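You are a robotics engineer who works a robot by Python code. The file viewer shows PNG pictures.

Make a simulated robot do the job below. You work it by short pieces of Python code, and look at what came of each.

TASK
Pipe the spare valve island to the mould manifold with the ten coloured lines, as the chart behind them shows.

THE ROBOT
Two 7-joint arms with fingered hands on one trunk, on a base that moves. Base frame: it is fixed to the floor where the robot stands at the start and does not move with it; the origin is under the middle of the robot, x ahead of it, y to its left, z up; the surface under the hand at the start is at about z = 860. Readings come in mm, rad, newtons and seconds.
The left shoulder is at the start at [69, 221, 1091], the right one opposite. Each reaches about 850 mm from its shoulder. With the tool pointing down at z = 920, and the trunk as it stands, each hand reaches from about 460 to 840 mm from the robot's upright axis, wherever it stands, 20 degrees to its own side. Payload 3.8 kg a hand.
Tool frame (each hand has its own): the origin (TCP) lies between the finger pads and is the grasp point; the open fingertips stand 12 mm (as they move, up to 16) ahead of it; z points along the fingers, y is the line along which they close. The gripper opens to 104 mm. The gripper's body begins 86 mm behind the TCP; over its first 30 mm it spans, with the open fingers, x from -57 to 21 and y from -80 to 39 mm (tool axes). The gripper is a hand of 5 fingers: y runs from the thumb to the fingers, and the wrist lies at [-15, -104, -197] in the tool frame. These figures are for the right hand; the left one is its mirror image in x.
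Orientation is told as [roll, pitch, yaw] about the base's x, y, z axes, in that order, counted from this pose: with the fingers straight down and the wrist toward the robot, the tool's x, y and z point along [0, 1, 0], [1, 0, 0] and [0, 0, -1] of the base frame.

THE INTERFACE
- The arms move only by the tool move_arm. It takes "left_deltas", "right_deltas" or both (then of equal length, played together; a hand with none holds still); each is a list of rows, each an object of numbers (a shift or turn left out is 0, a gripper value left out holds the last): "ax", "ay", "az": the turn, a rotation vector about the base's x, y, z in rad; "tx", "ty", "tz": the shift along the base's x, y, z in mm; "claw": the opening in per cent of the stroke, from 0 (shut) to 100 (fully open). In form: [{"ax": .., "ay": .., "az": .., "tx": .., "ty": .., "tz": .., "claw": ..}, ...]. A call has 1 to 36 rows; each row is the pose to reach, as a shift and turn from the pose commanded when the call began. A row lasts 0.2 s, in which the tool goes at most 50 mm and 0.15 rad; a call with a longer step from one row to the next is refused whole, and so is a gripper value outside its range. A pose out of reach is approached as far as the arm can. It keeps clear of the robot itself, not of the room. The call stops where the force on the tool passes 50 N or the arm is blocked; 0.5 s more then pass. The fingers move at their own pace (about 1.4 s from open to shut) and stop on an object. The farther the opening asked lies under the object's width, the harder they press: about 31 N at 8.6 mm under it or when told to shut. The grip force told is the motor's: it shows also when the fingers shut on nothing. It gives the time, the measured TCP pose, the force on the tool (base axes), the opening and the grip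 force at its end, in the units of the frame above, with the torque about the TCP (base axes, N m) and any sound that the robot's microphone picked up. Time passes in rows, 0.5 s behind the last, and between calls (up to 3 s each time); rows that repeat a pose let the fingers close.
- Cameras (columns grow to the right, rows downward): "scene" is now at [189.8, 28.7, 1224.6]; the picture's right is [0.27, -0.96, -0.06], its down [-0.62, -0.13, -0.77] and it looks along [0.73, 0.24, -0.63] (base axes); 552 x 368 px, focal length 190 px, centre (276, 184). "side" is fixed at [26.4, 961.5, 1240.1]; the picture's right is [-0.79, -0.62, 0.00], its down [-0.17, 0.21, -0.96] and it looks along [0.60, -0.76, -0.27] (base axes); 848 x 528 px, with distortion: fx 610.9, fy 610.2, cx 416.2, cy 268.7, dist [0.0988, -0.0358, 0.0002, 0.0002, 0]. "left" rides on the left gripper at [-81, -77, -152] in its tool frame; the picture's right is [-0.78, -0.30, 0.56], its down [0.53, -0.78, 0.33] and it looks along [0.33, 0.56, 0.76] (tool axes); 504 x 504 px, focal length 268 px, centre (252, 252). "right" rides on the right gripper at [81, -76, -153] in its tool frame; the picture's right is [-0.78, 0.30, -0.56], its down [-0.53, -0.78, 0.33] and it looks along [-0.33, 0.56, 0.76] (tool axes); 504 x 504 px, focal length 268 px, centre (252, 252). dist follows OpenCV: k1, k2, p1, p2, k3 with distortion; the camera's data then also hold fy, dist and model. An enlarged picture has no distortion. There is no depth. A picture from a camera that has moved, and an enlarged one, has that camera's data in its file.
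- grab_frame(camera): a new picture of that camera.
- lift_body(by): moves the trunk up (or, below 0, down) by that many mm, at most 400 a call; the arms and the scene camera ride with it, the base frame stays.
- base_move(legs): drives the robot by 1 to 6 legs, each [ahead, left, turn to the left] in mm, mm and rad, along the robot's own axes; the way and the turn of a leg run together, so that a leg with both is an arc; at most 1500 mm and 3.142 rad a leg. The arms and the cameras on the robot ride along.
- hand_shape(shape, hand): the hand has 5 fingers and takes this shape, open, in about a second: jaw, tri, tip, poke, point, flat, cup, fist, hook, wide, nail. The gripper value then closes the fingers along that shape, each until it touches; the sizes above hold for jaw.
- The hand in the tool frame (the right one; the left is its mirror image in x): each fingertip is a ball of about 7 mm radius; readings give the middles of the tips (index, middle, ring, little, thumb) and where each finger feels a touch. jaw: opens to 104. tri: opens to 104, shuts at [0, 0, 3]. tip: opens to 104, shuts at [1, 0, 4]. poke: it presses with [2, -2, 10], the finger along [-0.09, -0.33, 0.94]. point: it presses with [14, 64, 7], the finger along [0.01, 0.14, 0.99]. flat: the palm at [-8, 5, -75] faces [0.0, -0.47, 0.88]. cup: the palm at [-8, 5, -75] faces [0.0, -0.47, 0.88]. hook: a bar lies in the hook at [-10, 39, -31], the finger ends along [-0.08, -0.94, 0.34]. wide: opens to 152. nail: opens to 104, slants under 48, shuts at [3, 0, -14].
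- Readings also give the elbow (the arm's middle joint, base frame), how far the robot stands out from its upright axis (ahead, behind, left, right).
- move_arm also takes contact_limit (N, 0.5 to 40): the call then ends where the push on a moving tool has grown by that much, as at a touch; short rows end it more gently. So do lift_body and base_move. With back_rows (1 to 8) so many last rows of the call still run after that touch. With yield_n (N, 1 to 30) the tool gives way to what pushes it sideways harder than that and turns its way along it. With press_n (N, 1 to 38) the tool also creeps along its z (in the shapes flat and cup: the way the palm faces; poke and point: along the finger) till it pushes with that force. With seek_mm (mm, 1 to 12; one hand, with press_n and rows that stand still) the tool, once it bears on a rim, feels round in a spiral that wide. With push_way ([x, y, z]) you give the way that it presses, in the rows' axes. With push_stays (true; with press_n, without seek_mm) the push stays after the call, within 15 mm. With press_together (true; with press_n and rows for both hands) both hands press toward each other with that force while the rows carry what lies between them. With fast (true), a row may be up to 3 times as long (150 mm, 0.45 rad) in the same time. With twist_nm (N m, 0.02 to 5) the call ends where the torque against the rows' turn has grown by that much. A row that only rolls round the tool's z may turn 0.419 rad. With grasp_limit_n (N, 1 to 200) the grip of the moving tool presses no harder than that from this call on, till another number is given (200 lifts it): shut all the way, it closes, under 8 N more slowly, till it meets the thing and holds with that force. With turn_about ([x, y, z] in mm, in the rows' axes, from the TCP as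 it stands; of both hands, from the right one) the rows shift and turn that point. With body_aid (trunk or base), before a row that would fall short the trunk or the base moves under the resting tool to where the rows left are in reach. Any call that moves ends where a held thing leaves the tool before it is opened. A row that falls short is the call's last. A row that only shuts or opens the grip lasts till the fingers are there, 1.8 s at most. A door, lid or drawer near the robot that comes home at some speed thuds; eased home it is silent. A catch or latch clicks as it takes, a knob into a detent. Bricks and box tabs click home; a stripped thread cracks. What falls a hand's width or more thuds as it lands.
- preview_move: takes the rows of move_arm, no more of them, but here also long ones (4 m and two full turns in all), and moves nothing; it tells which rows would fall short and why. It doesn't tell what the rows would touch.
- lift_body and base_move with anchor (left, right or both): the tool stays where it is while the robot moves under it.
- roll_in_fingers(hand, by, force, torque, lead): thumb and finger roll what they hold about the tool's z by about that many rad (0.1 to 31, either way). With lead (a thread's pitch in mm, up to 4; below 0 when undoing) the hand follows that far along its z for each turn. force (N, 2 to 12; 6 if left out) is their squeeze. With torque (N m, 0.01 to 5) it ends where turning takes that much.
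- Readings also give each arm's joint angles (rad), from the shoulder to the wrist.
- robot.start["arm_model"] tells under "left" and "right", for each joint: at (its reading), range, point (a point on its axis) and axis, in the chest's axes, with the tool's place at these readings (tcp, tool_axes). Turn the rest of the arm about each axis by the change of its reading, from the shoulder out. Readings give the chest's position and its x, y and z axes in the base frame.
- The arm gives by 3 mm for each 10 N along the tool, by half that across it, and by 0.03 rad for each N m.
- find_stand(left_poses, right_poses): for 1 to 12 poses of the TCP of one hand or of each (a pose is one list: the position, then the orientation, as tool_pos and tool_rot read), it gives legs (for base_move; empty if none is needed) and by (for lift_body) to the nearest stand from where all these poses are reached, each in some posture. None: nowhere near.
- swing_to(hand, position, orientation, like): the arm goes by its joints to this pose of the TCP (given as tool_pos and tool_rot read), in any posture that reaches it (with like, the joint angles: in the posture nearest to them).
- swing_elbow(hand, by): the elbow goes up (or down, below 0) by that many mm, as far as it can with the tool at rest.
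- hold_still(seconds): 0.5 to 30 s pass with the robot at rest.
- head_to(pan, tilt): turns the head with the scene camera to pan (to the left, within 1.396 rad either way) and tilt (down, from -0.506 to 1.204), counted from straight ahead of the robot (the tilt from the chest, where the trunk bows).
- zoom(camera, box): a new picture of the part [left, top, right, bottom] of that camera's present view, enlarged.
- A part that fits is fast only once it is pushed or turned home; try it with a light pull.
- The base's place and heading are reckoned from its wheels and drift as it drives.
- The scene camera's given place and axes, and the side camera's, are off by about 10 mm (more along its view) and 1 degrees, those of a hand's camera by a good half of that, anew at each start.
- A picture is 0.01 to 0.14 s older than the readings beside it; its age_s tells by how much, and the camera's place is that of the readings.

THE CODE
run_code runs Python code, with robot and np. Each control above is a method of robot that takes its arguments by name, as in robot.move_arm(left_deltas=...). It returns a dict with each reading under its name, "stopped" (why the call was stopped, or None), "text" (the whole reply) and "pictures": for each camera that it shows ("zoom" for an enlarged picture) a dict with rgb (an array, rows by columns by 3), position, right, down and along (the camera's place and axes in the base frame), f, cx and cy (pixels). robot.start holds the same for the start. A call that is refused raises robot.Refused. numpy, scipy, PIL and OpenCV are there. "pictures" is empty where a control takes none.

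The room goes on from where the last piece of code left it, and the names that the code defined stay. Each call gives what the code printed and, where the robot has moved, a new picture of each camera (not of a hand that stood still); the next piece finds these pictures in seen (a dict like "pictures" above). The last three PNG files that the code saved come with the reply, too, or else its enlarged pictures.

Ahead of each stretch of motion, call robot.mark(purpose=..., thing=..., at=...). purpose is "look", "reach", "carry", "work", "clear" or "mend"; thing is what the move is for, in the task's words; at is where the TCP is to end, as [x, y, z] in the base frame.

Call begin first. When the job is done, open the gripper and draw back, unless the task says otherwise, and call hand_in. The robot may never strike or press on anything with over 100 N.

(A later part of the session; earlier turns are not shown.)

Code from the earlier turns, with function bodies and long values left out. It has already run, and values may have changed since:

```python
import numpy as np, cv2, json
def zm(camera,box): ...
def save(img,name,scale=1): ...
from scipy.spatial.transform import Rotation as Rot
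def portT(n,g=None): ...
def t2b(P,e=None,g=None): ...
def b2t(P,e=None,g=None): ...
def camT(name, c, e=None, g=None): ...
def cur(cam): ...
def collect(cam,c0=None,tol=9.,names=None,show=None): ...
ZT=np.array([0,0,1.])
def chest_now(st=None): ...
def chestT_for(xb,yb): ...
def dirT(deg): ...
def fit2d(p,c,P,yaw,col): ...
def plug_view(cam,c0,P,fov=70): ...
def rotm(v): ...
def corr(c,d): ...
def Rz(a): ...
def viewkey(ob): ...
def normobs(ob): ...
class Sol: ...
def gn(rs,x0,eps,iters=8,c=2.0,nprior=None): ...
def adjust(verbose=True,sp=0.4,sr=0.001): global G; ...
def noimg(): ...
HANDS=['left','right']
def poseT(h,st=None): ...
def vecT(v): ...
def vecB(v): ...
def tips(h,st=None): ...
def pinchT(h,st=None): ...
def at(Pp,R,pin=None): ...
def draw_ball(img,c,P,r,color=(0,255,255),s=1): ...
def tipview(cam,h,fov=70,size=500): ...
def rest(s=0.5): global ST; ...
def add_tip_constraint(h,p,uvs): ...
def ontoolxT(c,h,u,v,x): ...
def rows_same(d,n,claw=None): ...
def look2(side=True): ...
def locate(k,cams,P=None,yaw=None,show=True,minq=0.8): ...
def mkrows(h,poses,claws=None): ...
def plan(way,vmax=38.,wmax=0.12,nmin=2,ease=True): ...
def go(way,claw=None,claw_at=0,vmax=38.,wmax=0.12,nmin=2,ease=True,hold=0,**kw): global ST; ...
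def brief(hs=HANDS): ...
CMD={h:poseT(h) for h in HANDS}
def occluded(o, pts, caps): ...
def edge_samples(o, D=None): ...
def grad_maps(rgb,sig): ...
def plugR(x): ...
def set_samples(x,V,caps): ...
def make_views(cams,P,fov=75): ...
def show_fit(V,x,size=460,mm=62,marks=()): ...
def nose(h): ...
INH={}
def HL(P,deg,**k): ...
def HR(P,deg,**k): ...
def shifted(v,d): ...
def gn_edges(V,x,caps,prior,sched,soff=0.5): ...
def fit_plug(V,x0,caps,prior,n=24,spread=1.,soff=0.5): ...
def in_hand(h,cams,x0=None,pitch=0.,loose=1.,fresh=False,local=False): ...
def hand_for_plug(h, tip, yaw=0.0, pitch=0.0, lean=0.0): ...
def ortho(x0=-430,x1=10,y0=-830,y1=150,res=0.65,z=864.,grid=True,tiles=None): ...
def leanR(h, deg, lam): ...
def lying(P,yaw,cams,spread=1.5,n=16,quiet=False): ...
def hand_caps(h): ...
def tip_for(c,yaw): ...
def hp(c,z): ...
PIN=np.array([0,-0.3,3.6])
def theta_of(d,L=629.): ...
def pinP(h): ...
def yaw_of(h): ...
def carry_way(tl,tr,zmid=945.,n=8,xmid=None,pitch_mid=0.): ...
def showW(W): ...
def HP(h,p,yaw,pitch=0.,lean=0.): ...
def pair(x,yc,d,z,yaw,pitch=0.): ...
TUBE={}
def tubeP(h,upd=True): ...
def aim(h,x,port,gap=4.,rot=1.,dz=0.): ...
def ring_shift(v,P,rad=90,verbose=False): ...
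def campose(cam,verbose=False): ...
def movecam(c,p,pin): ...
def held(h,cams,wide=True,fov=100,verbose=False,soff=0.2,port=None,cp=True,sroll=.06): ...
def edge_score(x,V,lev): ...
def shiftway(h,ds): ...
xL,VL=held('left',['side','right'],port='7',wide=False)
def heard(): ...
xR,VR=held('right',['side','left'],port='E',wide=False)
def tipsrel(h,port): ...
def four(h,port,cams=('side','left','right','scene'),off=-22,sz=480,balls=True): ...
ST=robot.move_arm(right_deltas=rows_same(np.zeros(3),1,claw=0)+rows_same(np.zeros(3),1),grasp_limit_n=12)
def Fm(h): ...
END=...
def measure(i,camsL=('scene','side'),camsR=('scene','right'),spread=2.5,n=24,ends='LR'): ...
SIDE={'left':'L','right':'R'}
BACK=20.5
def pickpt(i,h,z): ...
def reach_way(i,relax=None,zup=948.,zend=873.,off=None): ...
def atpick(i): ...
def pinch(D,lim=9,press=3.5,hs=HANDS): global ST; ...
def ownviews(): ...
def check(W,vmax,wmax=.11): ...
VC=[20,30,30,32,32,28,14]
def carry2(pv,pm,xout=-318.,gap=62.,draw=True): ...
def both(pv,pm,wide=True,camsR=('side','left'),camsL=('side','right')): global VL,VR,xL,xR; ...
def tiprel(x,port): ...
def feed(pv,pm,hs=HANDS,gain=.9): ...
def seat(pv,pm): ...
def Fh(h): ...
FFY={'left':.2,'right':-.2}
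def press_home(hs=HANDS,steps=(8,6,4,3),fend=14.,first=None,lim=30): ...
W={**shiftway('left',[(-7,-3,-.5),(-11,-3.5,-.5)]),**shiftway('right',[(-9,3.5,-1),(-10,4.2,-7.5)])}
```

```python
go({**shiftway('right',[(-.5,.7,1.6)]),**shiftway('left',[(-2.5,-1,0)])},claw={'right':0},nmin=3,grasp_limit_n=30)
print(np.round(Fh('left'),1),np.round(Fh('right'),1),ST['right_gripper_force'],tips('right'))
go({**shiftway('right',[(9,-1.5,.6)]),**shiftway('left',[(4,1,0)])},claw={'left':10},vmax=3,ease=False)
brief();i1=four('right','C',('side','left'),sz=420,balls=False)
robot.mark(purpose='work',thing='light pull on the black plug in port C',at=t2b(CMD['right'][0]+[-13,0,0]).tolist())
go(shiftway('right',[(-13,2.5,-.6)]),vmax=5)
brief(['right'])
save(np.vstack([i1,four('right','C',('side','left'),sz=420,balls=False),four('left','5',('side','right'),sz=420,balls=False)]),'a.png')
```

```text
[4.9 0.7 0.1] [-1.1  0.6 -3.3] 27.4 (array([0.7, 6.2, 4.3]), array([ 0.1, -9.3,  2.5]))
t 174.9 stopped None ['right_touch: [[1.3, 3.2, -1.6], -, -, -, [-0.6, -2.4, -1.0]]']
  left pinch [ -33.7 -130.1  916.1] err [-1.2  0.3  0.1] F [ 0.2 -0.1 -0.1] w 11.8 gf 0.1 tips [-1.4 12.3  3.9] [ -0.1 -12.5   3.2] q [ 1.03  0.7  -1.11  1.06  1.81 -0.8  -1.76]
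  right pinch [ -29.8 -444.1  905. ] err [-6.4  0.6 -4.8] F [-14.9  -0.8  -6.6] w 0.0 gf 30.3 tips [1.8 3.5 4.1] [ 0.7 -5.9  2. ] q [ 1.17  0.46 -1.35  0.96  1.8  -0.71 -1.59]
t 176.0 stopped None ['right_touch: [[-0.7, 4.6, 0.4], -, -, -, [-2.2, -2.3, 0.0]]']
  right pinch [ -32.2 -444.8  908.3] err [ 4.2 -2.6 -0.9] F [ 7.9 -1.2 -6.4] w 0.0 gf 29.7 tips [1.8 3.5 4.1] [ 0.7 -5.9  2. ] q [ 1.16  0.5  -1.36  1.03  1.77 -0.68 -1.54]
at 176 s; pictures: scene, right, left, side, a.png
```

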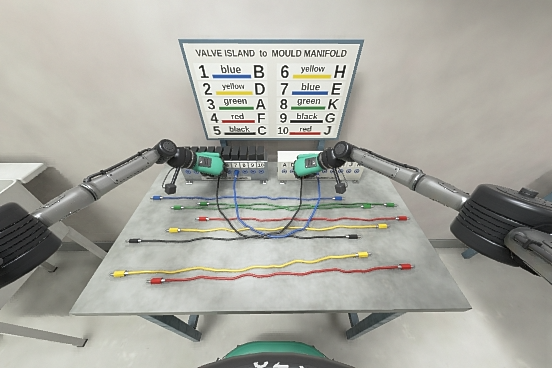

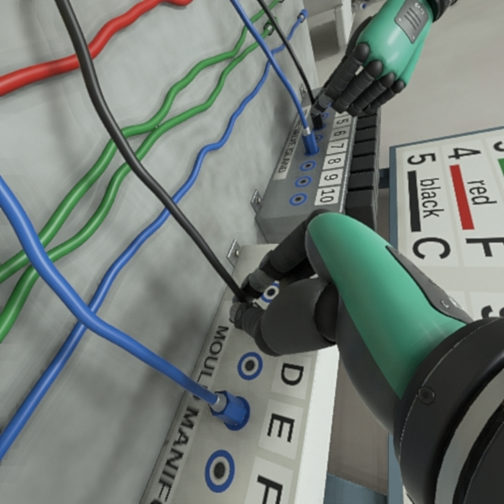

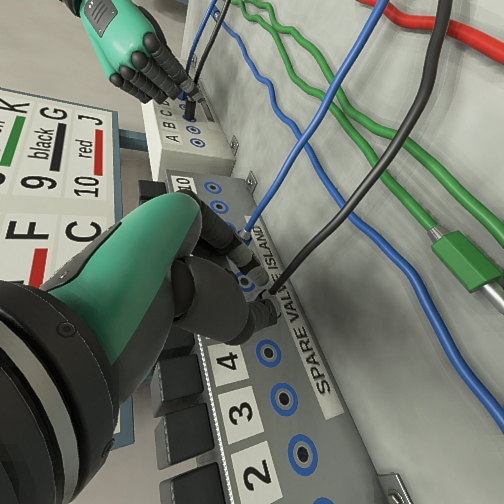

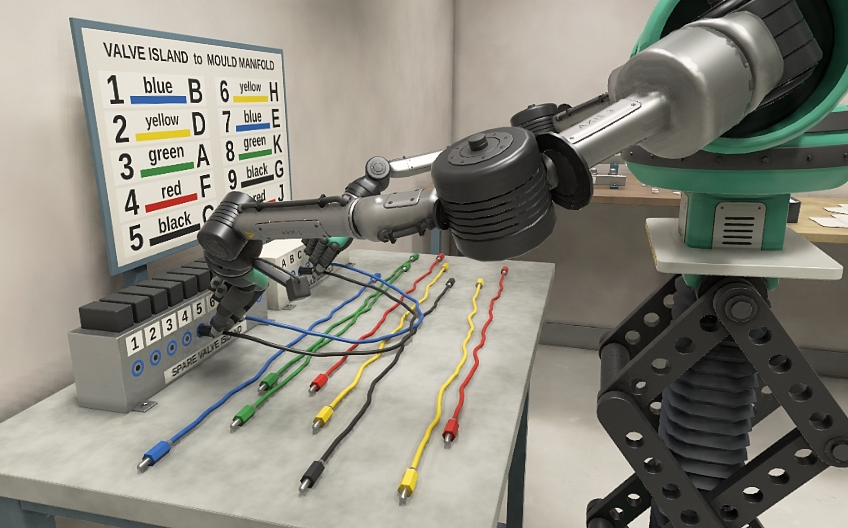

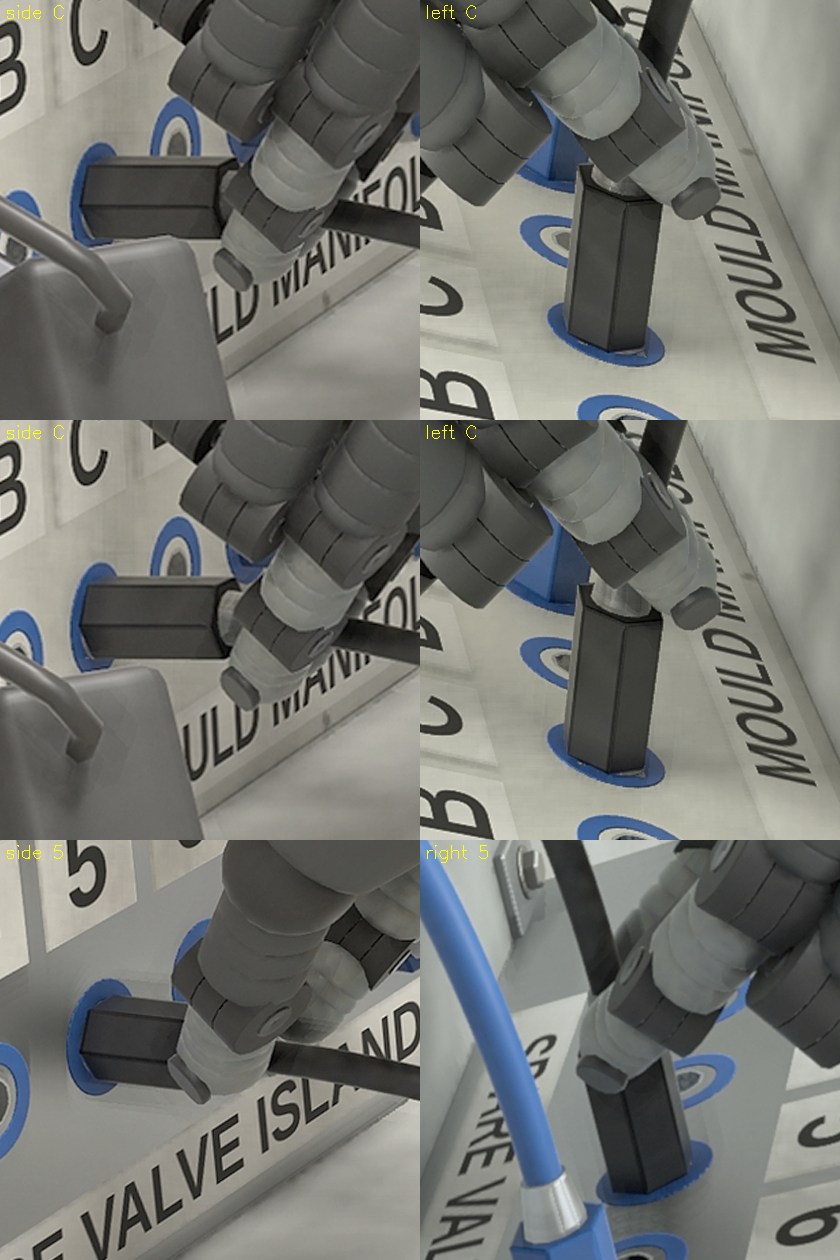

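```python
robot.mark(purpose='clear',thing='black line at 5 and C',at=t2b(CMD['right'][0]+[3,0,-1]).tolist())
go(shiftway('right',[(2,1,-1)]),claw={'right':10},nmin=2,grasp_limit_n=9)
def depth(port,cams,d0=13.5,show=True):
    Q=portT(port);V=make_views(cams,Q+[-10,0,0],100);caps=hand_caps('left')+hand_caps('right')
    for v in V:
        if v['cam'] in HANDS: v['c']=movecam(v['c'],campose(v['cam']),pinchT(v['cam']))
        ring_shift(v,Q);v['c0']=v['c']
    def pr(x):
        a=plugR(x)[:,0];q=x[:3]+a*17-Q
        return np.array([(q[0]-3)/5,q[1]/.25,q[2]/.25,x[3]/.03,x[4]/.05,x[5]/.15])
    rs=[gn_edges(V,np.r_[Q+[d-27,0,0],0,0,r],caps,pr,[1.5,1.2,1,.8,.6,.5,.4,.4],.2) for d in(8,10,11.5,13,14) for r in(-.12,0,.12)];rs.sort(key=lambda r:-r[1])
    z=rs[0][0]
    for i,v in enumerate(V): v['c']=shifted(v,z[6+2*i:8+2*i])
    set_samples(z[:6],V,caps);print(port,'depth',np.round(tiprel(z[:6],port),1),'ypr',np.round(np.degrees(z[3:6]),1),int(rs[0][1]),[(v['cam'],v['ring']) for v in V])
    return show_fit(V,z[:6],mm=55,size=380)
save(np.vstack([depth('5',['side','right']),depth('C',['side','left'])]),'a.png')
save(measure(5,camsR=('scene',)),'b.png')
save(ortho(),'c.png')
```

```text
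5 depth [14.   0.1  0.2] ypr [ 1.3  1.3 -2.8] 53 [('side', (3, [0.0, -0.0])), ('right', (0, None))]
C depth [13.9  0.2 -0.3] ypr [ 0.5 -0.1 12.7] 66 [('side', (0, None)), ('left', (2, [0.1, 0.0]))]
lying [-194.2  -98.8  867. ] [89.1  0.1  1.9] 86 [-0.1 -0.2  0.2 -0.2]
lying [-197.1 -772.2  866.8] [-90.2   0.4  -1.7] 33 [ 0.  -0.1]
at 177 s; pictures: scene, right, side, a.png, b.png, c.png
```

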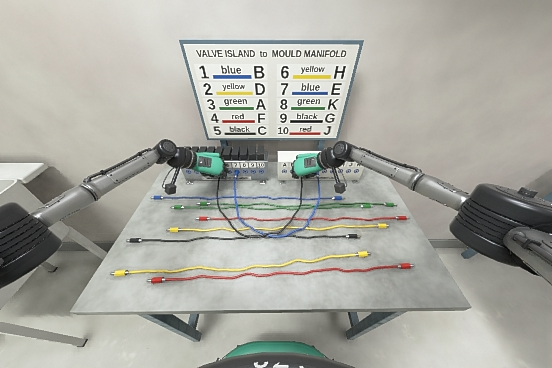

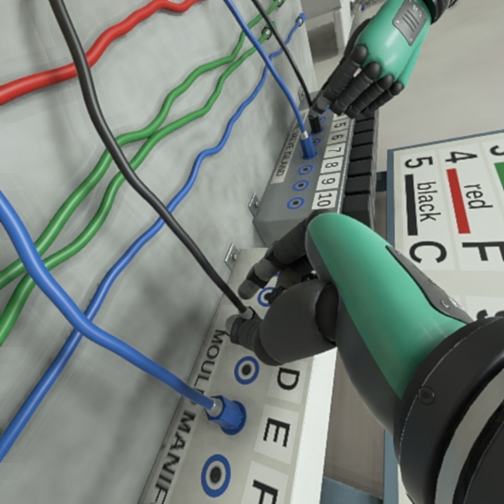

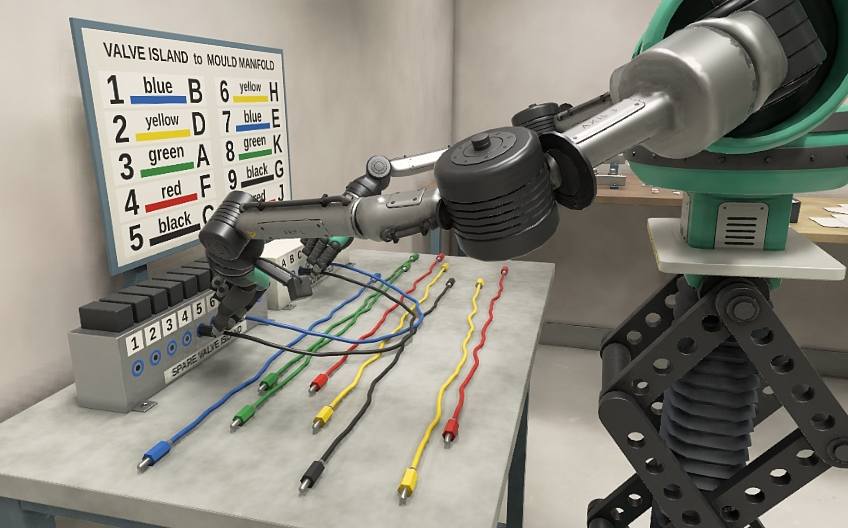

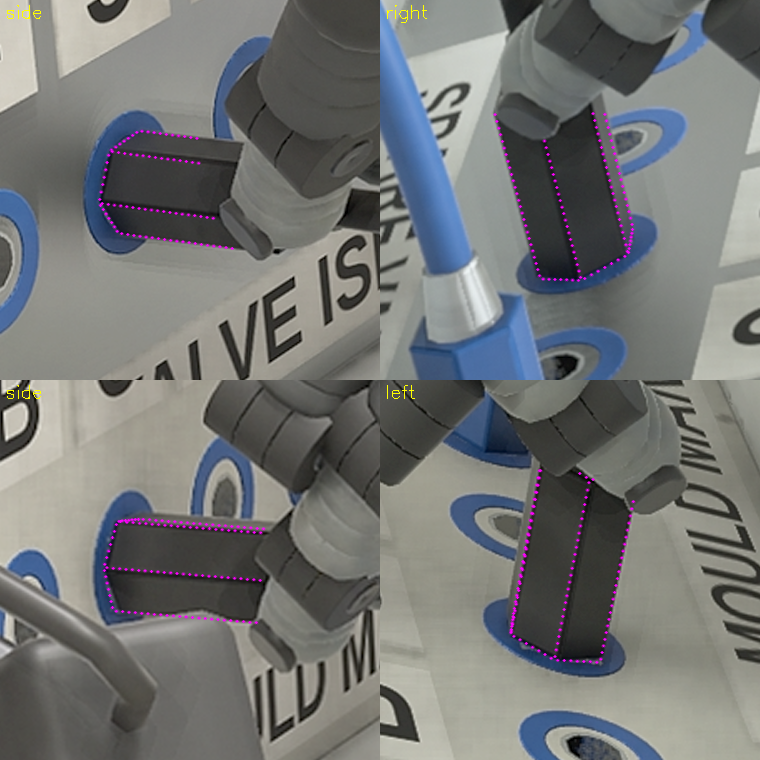

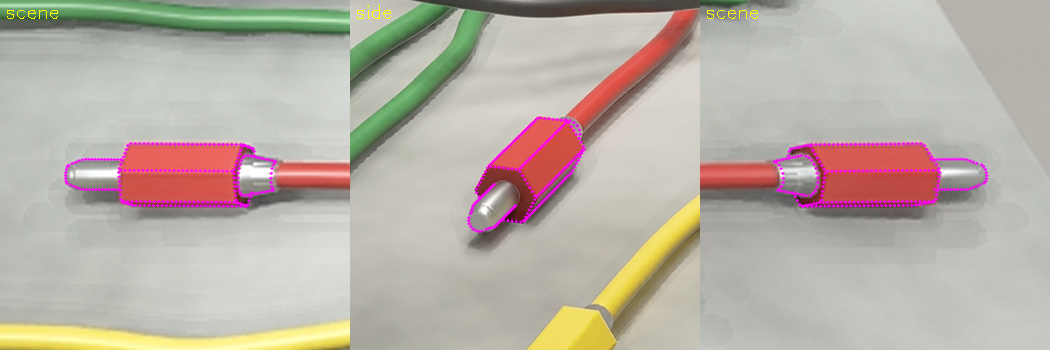

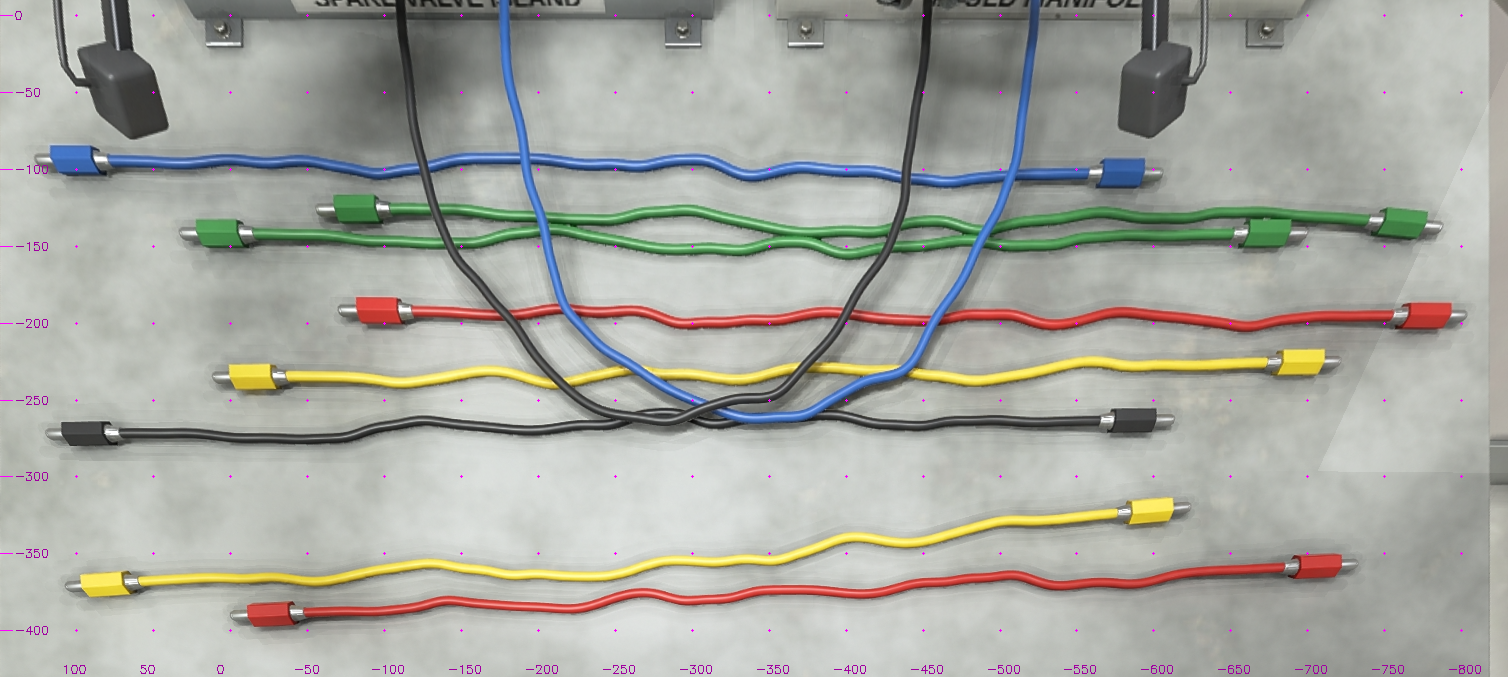

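```python
def atpick(i):
    ims=[];out={}
    for h in HANDS:
        e=END[i,SIDE[h]];cams=[h]+(['side'] if h=='left' else [])
        x,V=lying(e[:2],np.radians(e[2]),cams,spread=1.2,n=10)
        P,R=poseT(h);ims.append(show_fit(V,x,size=420,mm=70,marks=[P+R@t for t in tips(h)]))
        a=dirT(e[2]);s=np.cross(ZT,a);dm=np.r_[x[:2]-np.array(e[:2]),0];c=np.r_[e[:2],0]+s*(dm@s)*.8+a*(dm@a)*.5
        d=c-a*BACK-(P+R@PIN);out[h]=d[:2];print(h,'to go',np.round(d[:2],1),'z',round((P+R@PIN)[2],1),'seen shift',np.round(dm[:2],1))
    save(np.hstack(ims),'a.png');return out
def reach(i,thing,off=None,zup=948.):
    W=reach_way(i,off=off,zup=zup)
    robot.mark(purpose='reach',thing=thing,at=t2b(W['left'][-1][0]).tolist())
    go({h:W[h][1:] for h in W},vmax=[16,40,40,12],wmax=0.13,grasp_limit_n=9)
    INH.clear();TUBE.clear();brief()
    return atpick(i)
D=reach(5,'red line for 10 and J')
```

```text
t 182.4 stopped None []
  left pinch [-195.2 -118.8  872.7] err [-0.7  0.5 -0.2] F [ 0.1 -0.4 -0.5] w 11.8 gf 0.2 tips [-1.4 12.3  3.9] [ -0.1 -14.5   3.4] q [ 0.71  0.69 -1.18  1.79  0.02 -1.57  0.83]
  right pinch [-196.8 -751.6  873.7] err [0.3 0.  0.8] F [ 0.2  0.  -0.7] w 10.4 gf 0.2 tips [ 1.6 12.2  4.6] [  0.1 -12.2   2.8] q [ 0.84  1.13 -1.32  1.78  0.22 -1.15  0.84]
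lying [-193.9  -98.2  867.4] [90.8  0.  -0.7] 71 [-0.7 -0.1  0.3 -0.2]
left to go [ 0.9 -0.2] z 872.7 seen shift [0.3 0.6]
lying [-198.9 -771.1  866.8] [-93.7   0.5  -0.6] 20 [0. 0.]
right to go [-1.7  0.5] z 873.7 seen shift [-1.8  1.1]
at 182 s; pictures: scene, right, left, side, a.png
```

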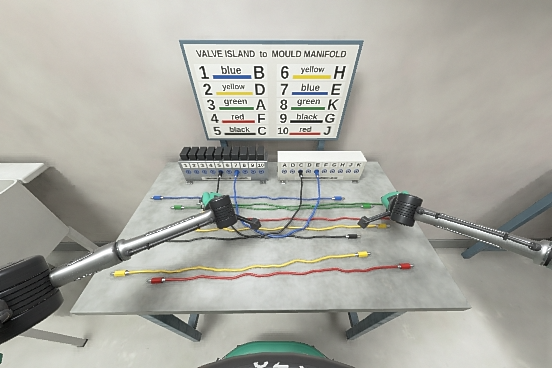

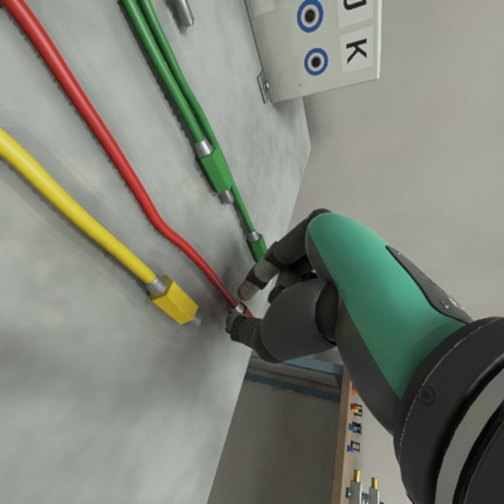

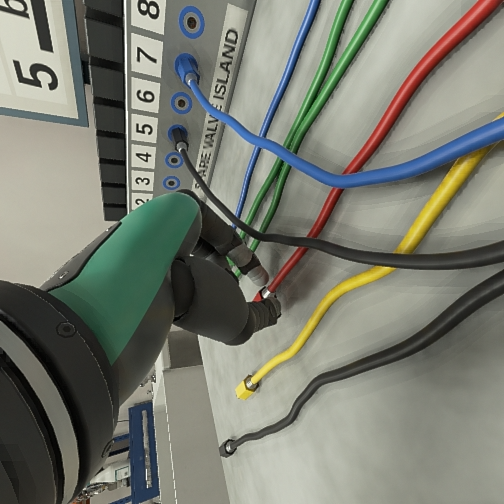

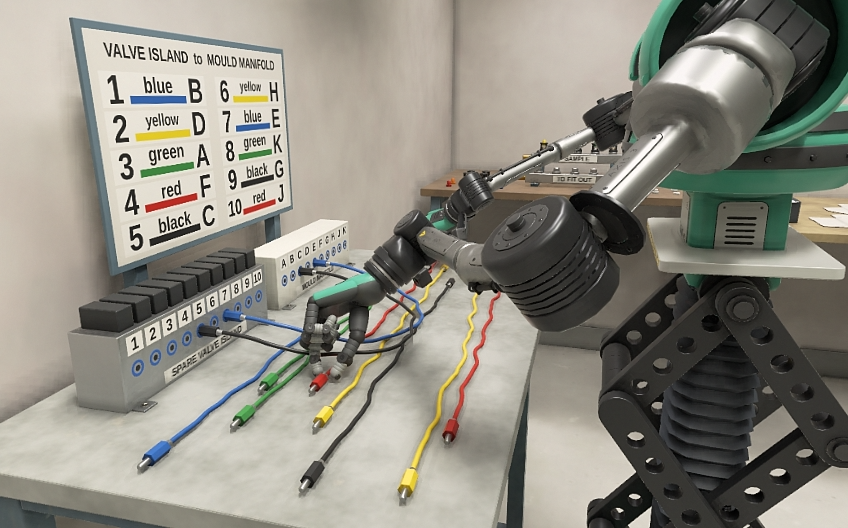

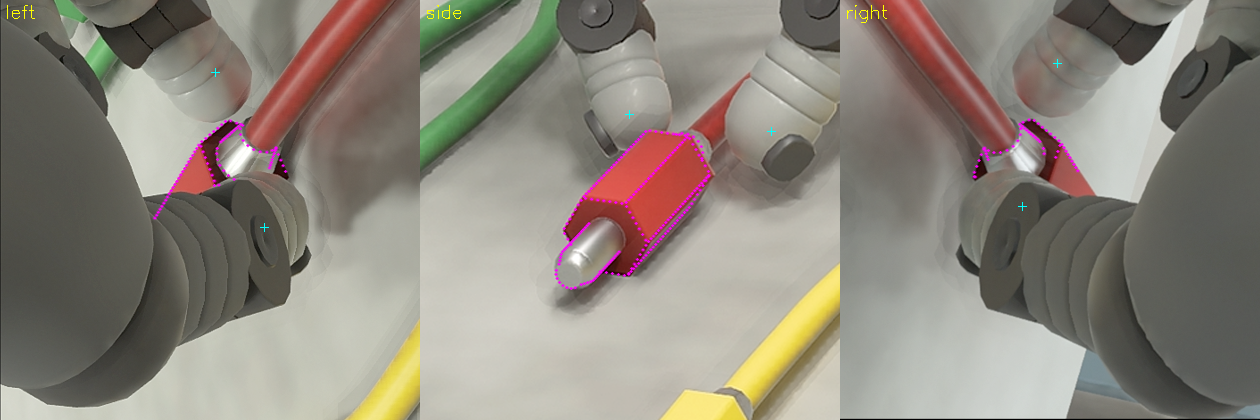

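```python
def gripok():
    ok=True
    for h in HANDS:
        a,b=tips(h);d=np.linalg.norm(a-b);t=ST.get(h+'_touch')
        if not(15.3<d<21) or not t or t[0] is None or t[4] is None: ok=False;print('check',h,round(d,1),t)
    return ok
def draw_out(pv,pm,thing,n=3,**k):
    global W
    W=carry2(pv,pm,**k)
    pl=plan({h:W[h][:n] for h in W},VC[:n],.11,2,True);r=robot.preview_move(**{h+'_deltas':mkrows(h,pl[h]) for h in pl})
    if 'every row is in reach' not in r['text']: print(r['text'].split('left fingertips')[0]);return
    robot.mark(purpose='carry',thing=thing,at=t2b(W['left'][-1][0]).tolist())
    go({h:W[h][:n] for h in W},vmax=[14]+VC[1:n],wmax=.11);brief()
    save(zm('scene',[130,140,410,327])['rgb'],'a.png',2)
D['right']=np.array([-.8,.3])
pinch(D)
if gripok(): draw_out('10','J','red line to ports 10 and J')
```

```text
t 184.6 stopped None ['left_mean force: [0.68, 0.11, 3.59]', 'left_touch: [[-1.6, 7.4, 9.0], -, -, -, [0.0, -3.2, 6.5]]', 'right_mean force: [0.52, 0.78, 3.3]', 'right_touch: [[1.2, 6.9, 8.7], -, -, -, [0.0, -1.7, 6.3]]']
  left pinch [-194.6 -118.7  869.3] err [0. 0. 0.] F [ 1.7 -0.3  4.3] w 0.0 gf 9.4 tips [-1.1  9.   5.3] [-0.2 -8.2  3.5] q [ 0.71  0.68 -1.19  1.78  0.02 -1.56  0.83]
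  right pinch [-198.3 -751.3  869.8] err [0. 0. 0.] F [0.7 1.4 2.6] w 0.2 gf 9.4 tips [1.4 9.5 4.7] [ 0.4 -8.5  4. ] q [ 0.83  1.13 -1.32  1.77  0.22 -1.14  0.85]
t 187.1 stopped None ['left_touch: [[-1.8, 2.4, 6.3], -, -, -, [-1.1, -4.7, 6.5]]', 'right_touch: [[0.8, 3.9, 6.7], -, -, -, [1.0, -3.2, 7.9]]']
  left pinch [-318.5 -150.2  963.9] err [-0.5 -1.1 -1. ] F [ 0.3  0.5 -0.7] w 0.0 gf 4.2 tips [-2.   6.5  5.3] [ -1.  -10.4   3.8] q [ 0.65  0.91 -1.2   2.43  0.04 -1.82  0.76]
  right pinch [-319.6 -743.5  964.9] err [-1.6 -0.4 -0.1] F [ 0.5 -0.   0.7] w 0.2 gf 4.3 tips [1.4 9.5 4.7] [-0.3 -9.2  5. ] q [ 0.77  1.71 -1.3   2.41  0.23 -1.01  0.83]
at 187 s; pictures: scene, right, left, side, a.png
```

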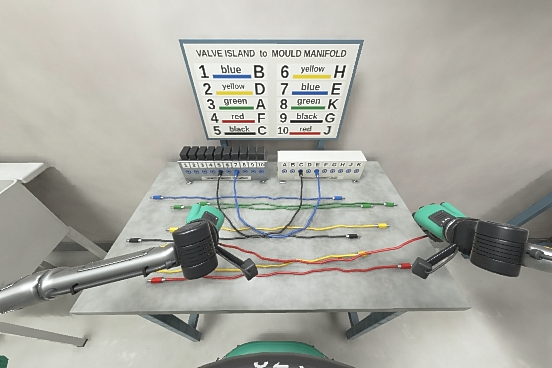

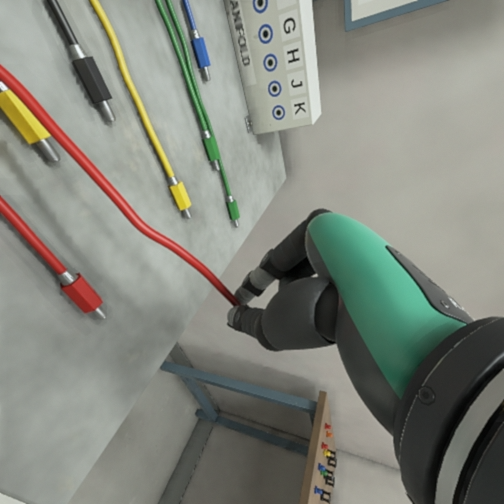

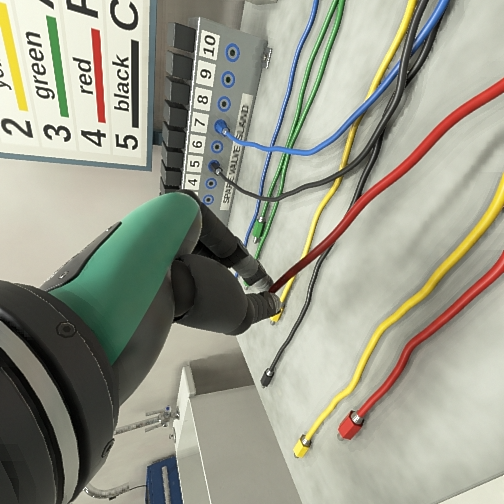

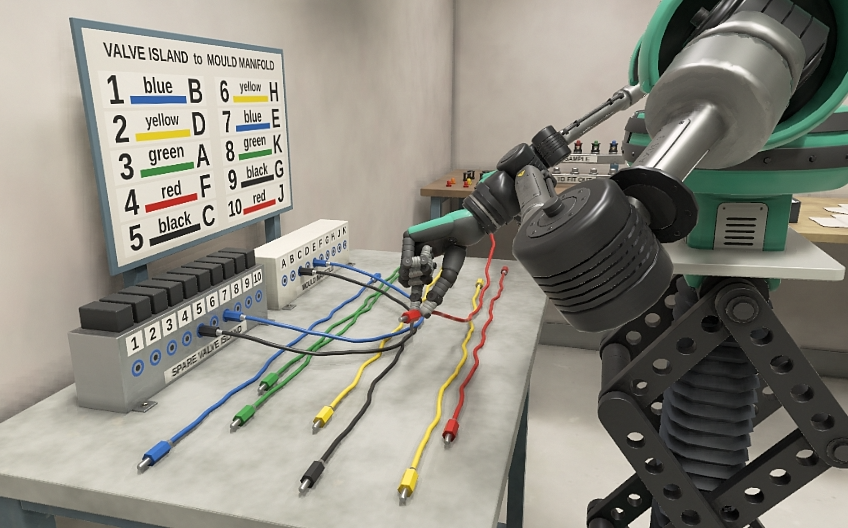

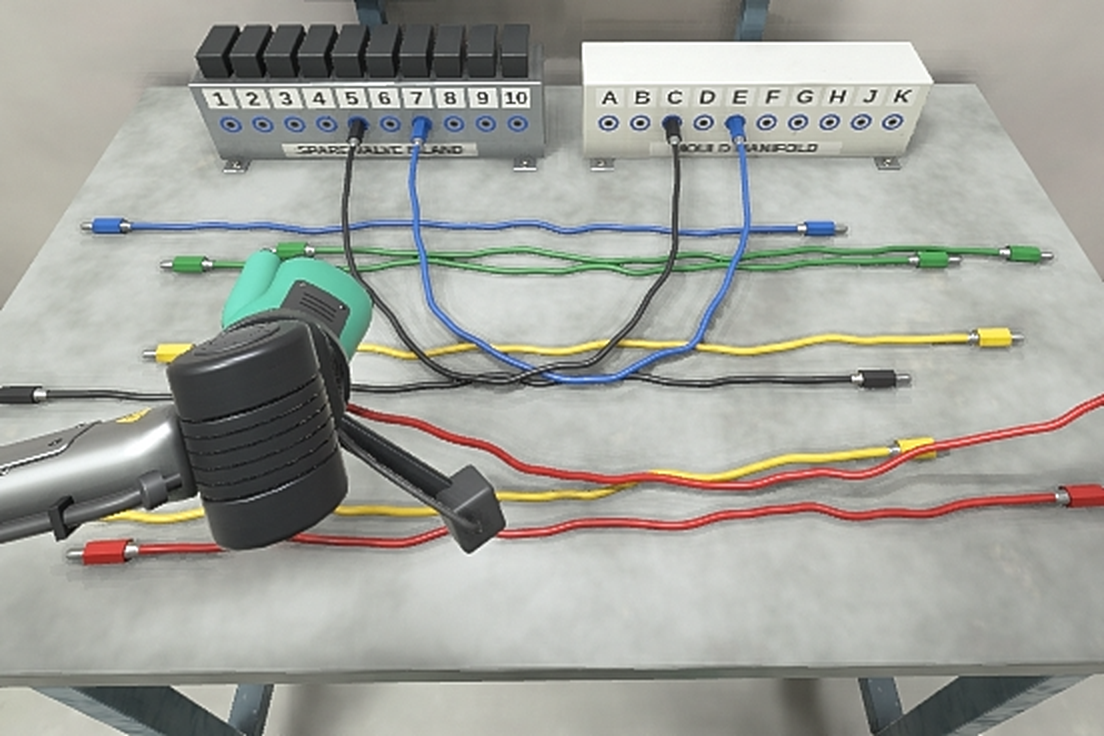

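```python
def to_ports(pv,pm,n=3,**k):
    Wn={h:W[h][n:] for h in W}
    pl=plan(Wn,VC[-len(Wn['left']):],.11,2,True);r=robot.preview_move(**{h+'_deltas':mkrows(h,pl[h]) for h in pl})
    if 'every row is in reach' not in r['text']: print(r['text'].split('left fingertips')[0]);return
    go(Wn,vmax=VC[-len(Wn['left']):],wmax=.11);brief();both(pv,pm,**k)
to_ports('10','J')
```

```text
t 191.2 stopped None ['left_touch: [[-3.0, 2.2, 7.0], -, -, -, [-0.7, -3.7, 6.6]]', 'right_touch: [[0.7, 4.3, 8.3], -, -, -, [1.1, -3.0, 6.5]]']
  left pinch [ -63.  -286.9  912.5] err [-1.   0.7 -1.2] F [ 0.2 -0.8 -0.2] w 0.0 gf 3.8 tips [-1.2  6.7  5. ] [ -1.  -10.4   3.8] q [ 1.18  0.58 -1.48  1.3   1.52 -0.5  -1.18]
  right pinch [ -64.  -636.1  913.2] err [-2.  -0.9 -0.6] F [ 0.4 -0.4 -0.8] w 0.2 gf 4.3 tips [1.9 9.5 5.6] [ 0.  -8.1  4. ] q [ 1.01  0.85 -1.15  1.09  2.03 -0.82 -2.  ]
left tip [-14.6   1.6   2.3] ypr [0.9 6.5 0.3] tube->c [21.  -0.1 -1.1] hand y/p [ 0.3 -0. ] [70, 69, 69, 69, 69] spread [0.  0.1 0. ] off [-0.  -0.1 -0.1 -0. ] [('side', (3, [0.0, -0.0])), ('right', (1, [0.0, -0.0]))]
right tip [-14.2   1.5  -1. ] ypr [1.8 1.8 1.1] tube->c [23.4  0.8 -3.7] hand y/p [ 0.2 -0. ] [28, 28, 27, 26, -6] spread [0.3 0.8 0.2] off [ 0.  -0.1  0.2  0. ] [('side', (0, None)), ('left', (2, [0.0, 0.0]))]
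at 191 s; pictures: scene, right, left, side, a.png
```

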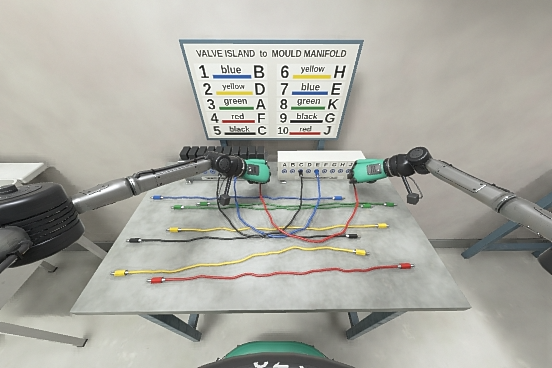

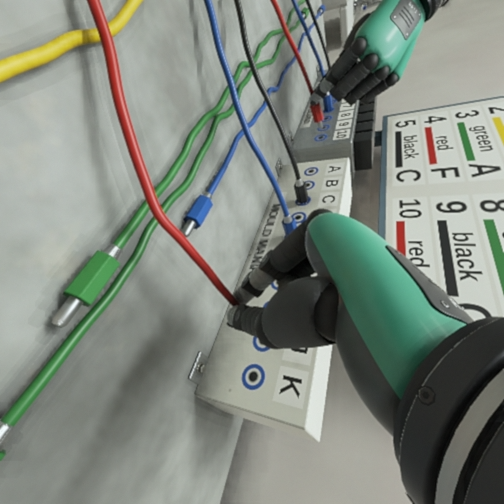

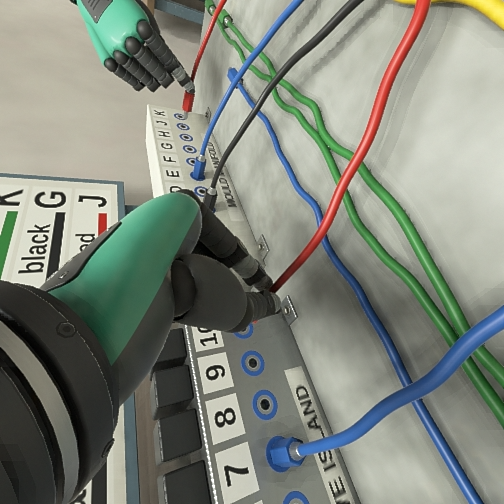

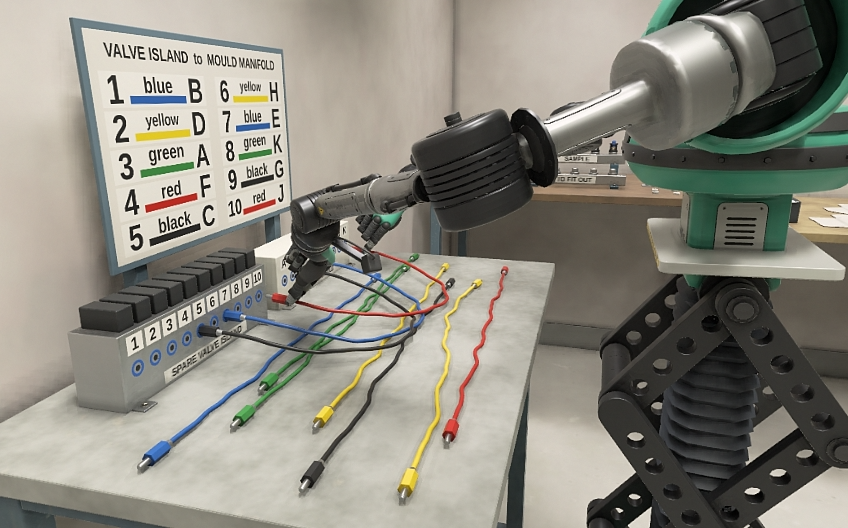

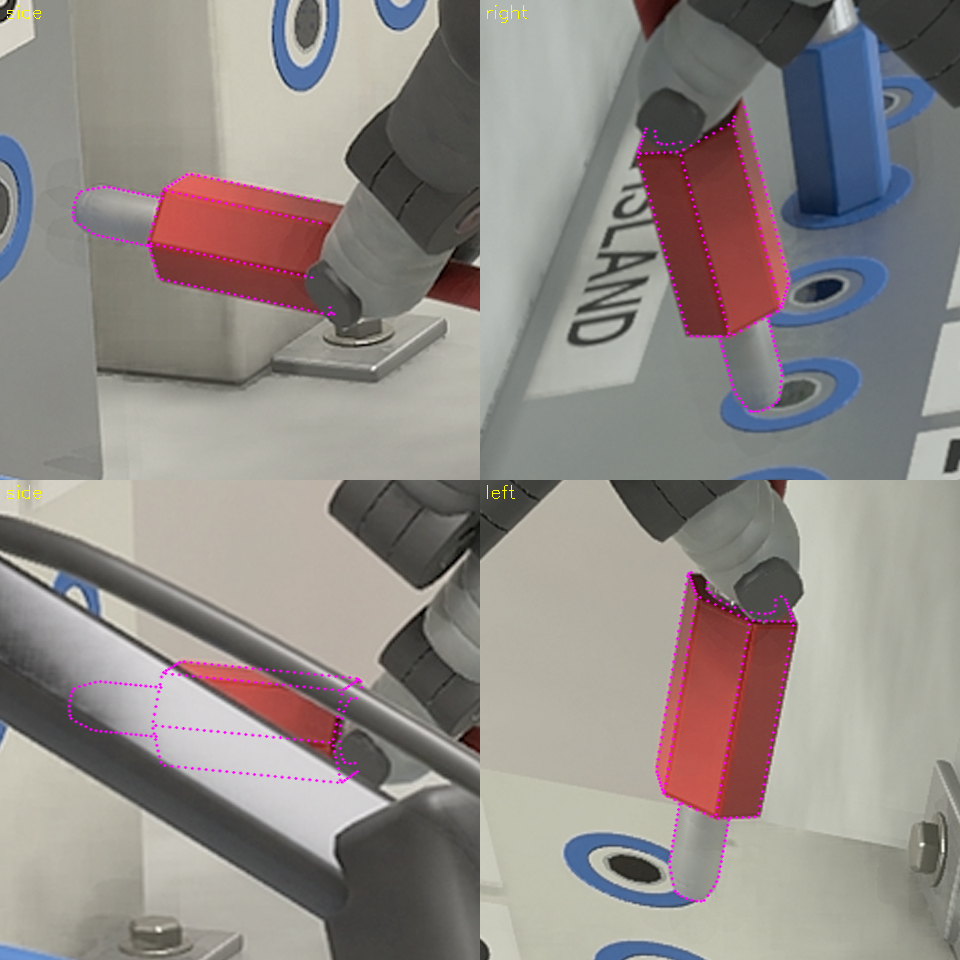

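```python
def aim2(h,x,port,gap=4.,rp=.7,ry=.5,pmax=5.):
    P,R=poseT(h);Pc,Rc=CMD[h];tip=x[:3]+27*plugR(x)[:,0]
    dp=np.clip(-x[4]*rp,-np.radians(pmax),np.radians(12));dy=-x[3]*ry if abs(x[3])>np.radians(2.5) else 0.
    dR=Rot.from_rotvec([0,-dp,dy]).as_matrix();tp=tubeP(h,False)
    # the plug follows the hand's turn only in part
    tipn=tp+Rot.from_rotvec(.8*np.array([0,-dp,dy])).apply(tip-tp)
    Pn=tp+dR@(P-tp)+(portT(port)+[-gap,0,0]-tipn)
    return (Pc+(Pn-P),dR@Rc)
def close_in(pv,pm,**k):
    go({'left':[aim2('left',xL,pv)],'right':[aim2('right',xR,pm)]},vmax=6,nmin=3);brief();both(pv,pm,wide=False,**k)
close_in('10','J')
```

```text
t 192.3 stopped None ['left_touch: [[-1.6, 1.7, 7.4], -, -, -, [-1.3, -3.8, 6.9]]', 'right_touch: [[1.5, 4.2, 7.4], -, -, -, [1.3, -3.1, 7.2]]']
  left pinch [ -50.8 -288.9  913.6] err [ 0.4  0.2 -0.9] F [-0.9 -0.3 -0.6] w 0.0 gf 4.0 tips [-1.2  6.7  5. ] [ -1.  -10.4   3.8] q [ 1.19  0.51 -1.44  1.17  1.63 -0.61 -1.28]
  right pinch [ -52.2 -636.1  913.4] err [-0.5  0.6 -2.2] F [ 0.9  0.1 -0.5] w 0.2 gf 4.2 tips [1.9 9.5 5.6] [ 0.  -8.1  4. ] q [ 1.04  0.8  -1.15  0.99  2.02 -0.88 -2.01]
left tip [-3.1 -1.2 -1.1] ypr [-0.   2.3 -0.9] tube->c [19.5 -1.1 -3.4] hand y/p [ 0.1 -4.6] [50, 50, 49, 48, 13] spread [0. 0. 0.] off [-0.1 -0.2 -0.4 -0.1] [('side', (1, [0.0, -0.1])), ('right', (1, [0.1, -0.0]))]
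right tip [-4.2  2.8  0.3] ypr [3.6 1.3 1.4] tube->c [23.2  0.4 -1.3] hand y/p [ 0.  -1.4] [21, 21, 21, 20, -8] spread [0.5 1.6 0.3] off [ 0. -0.  0.  0.] [('side', (1, [-0.0, 0.0])), ('left', (1, [-0.0, 0.0]))]
at 192 s; pictures: scene, right, left, side, a.png
```

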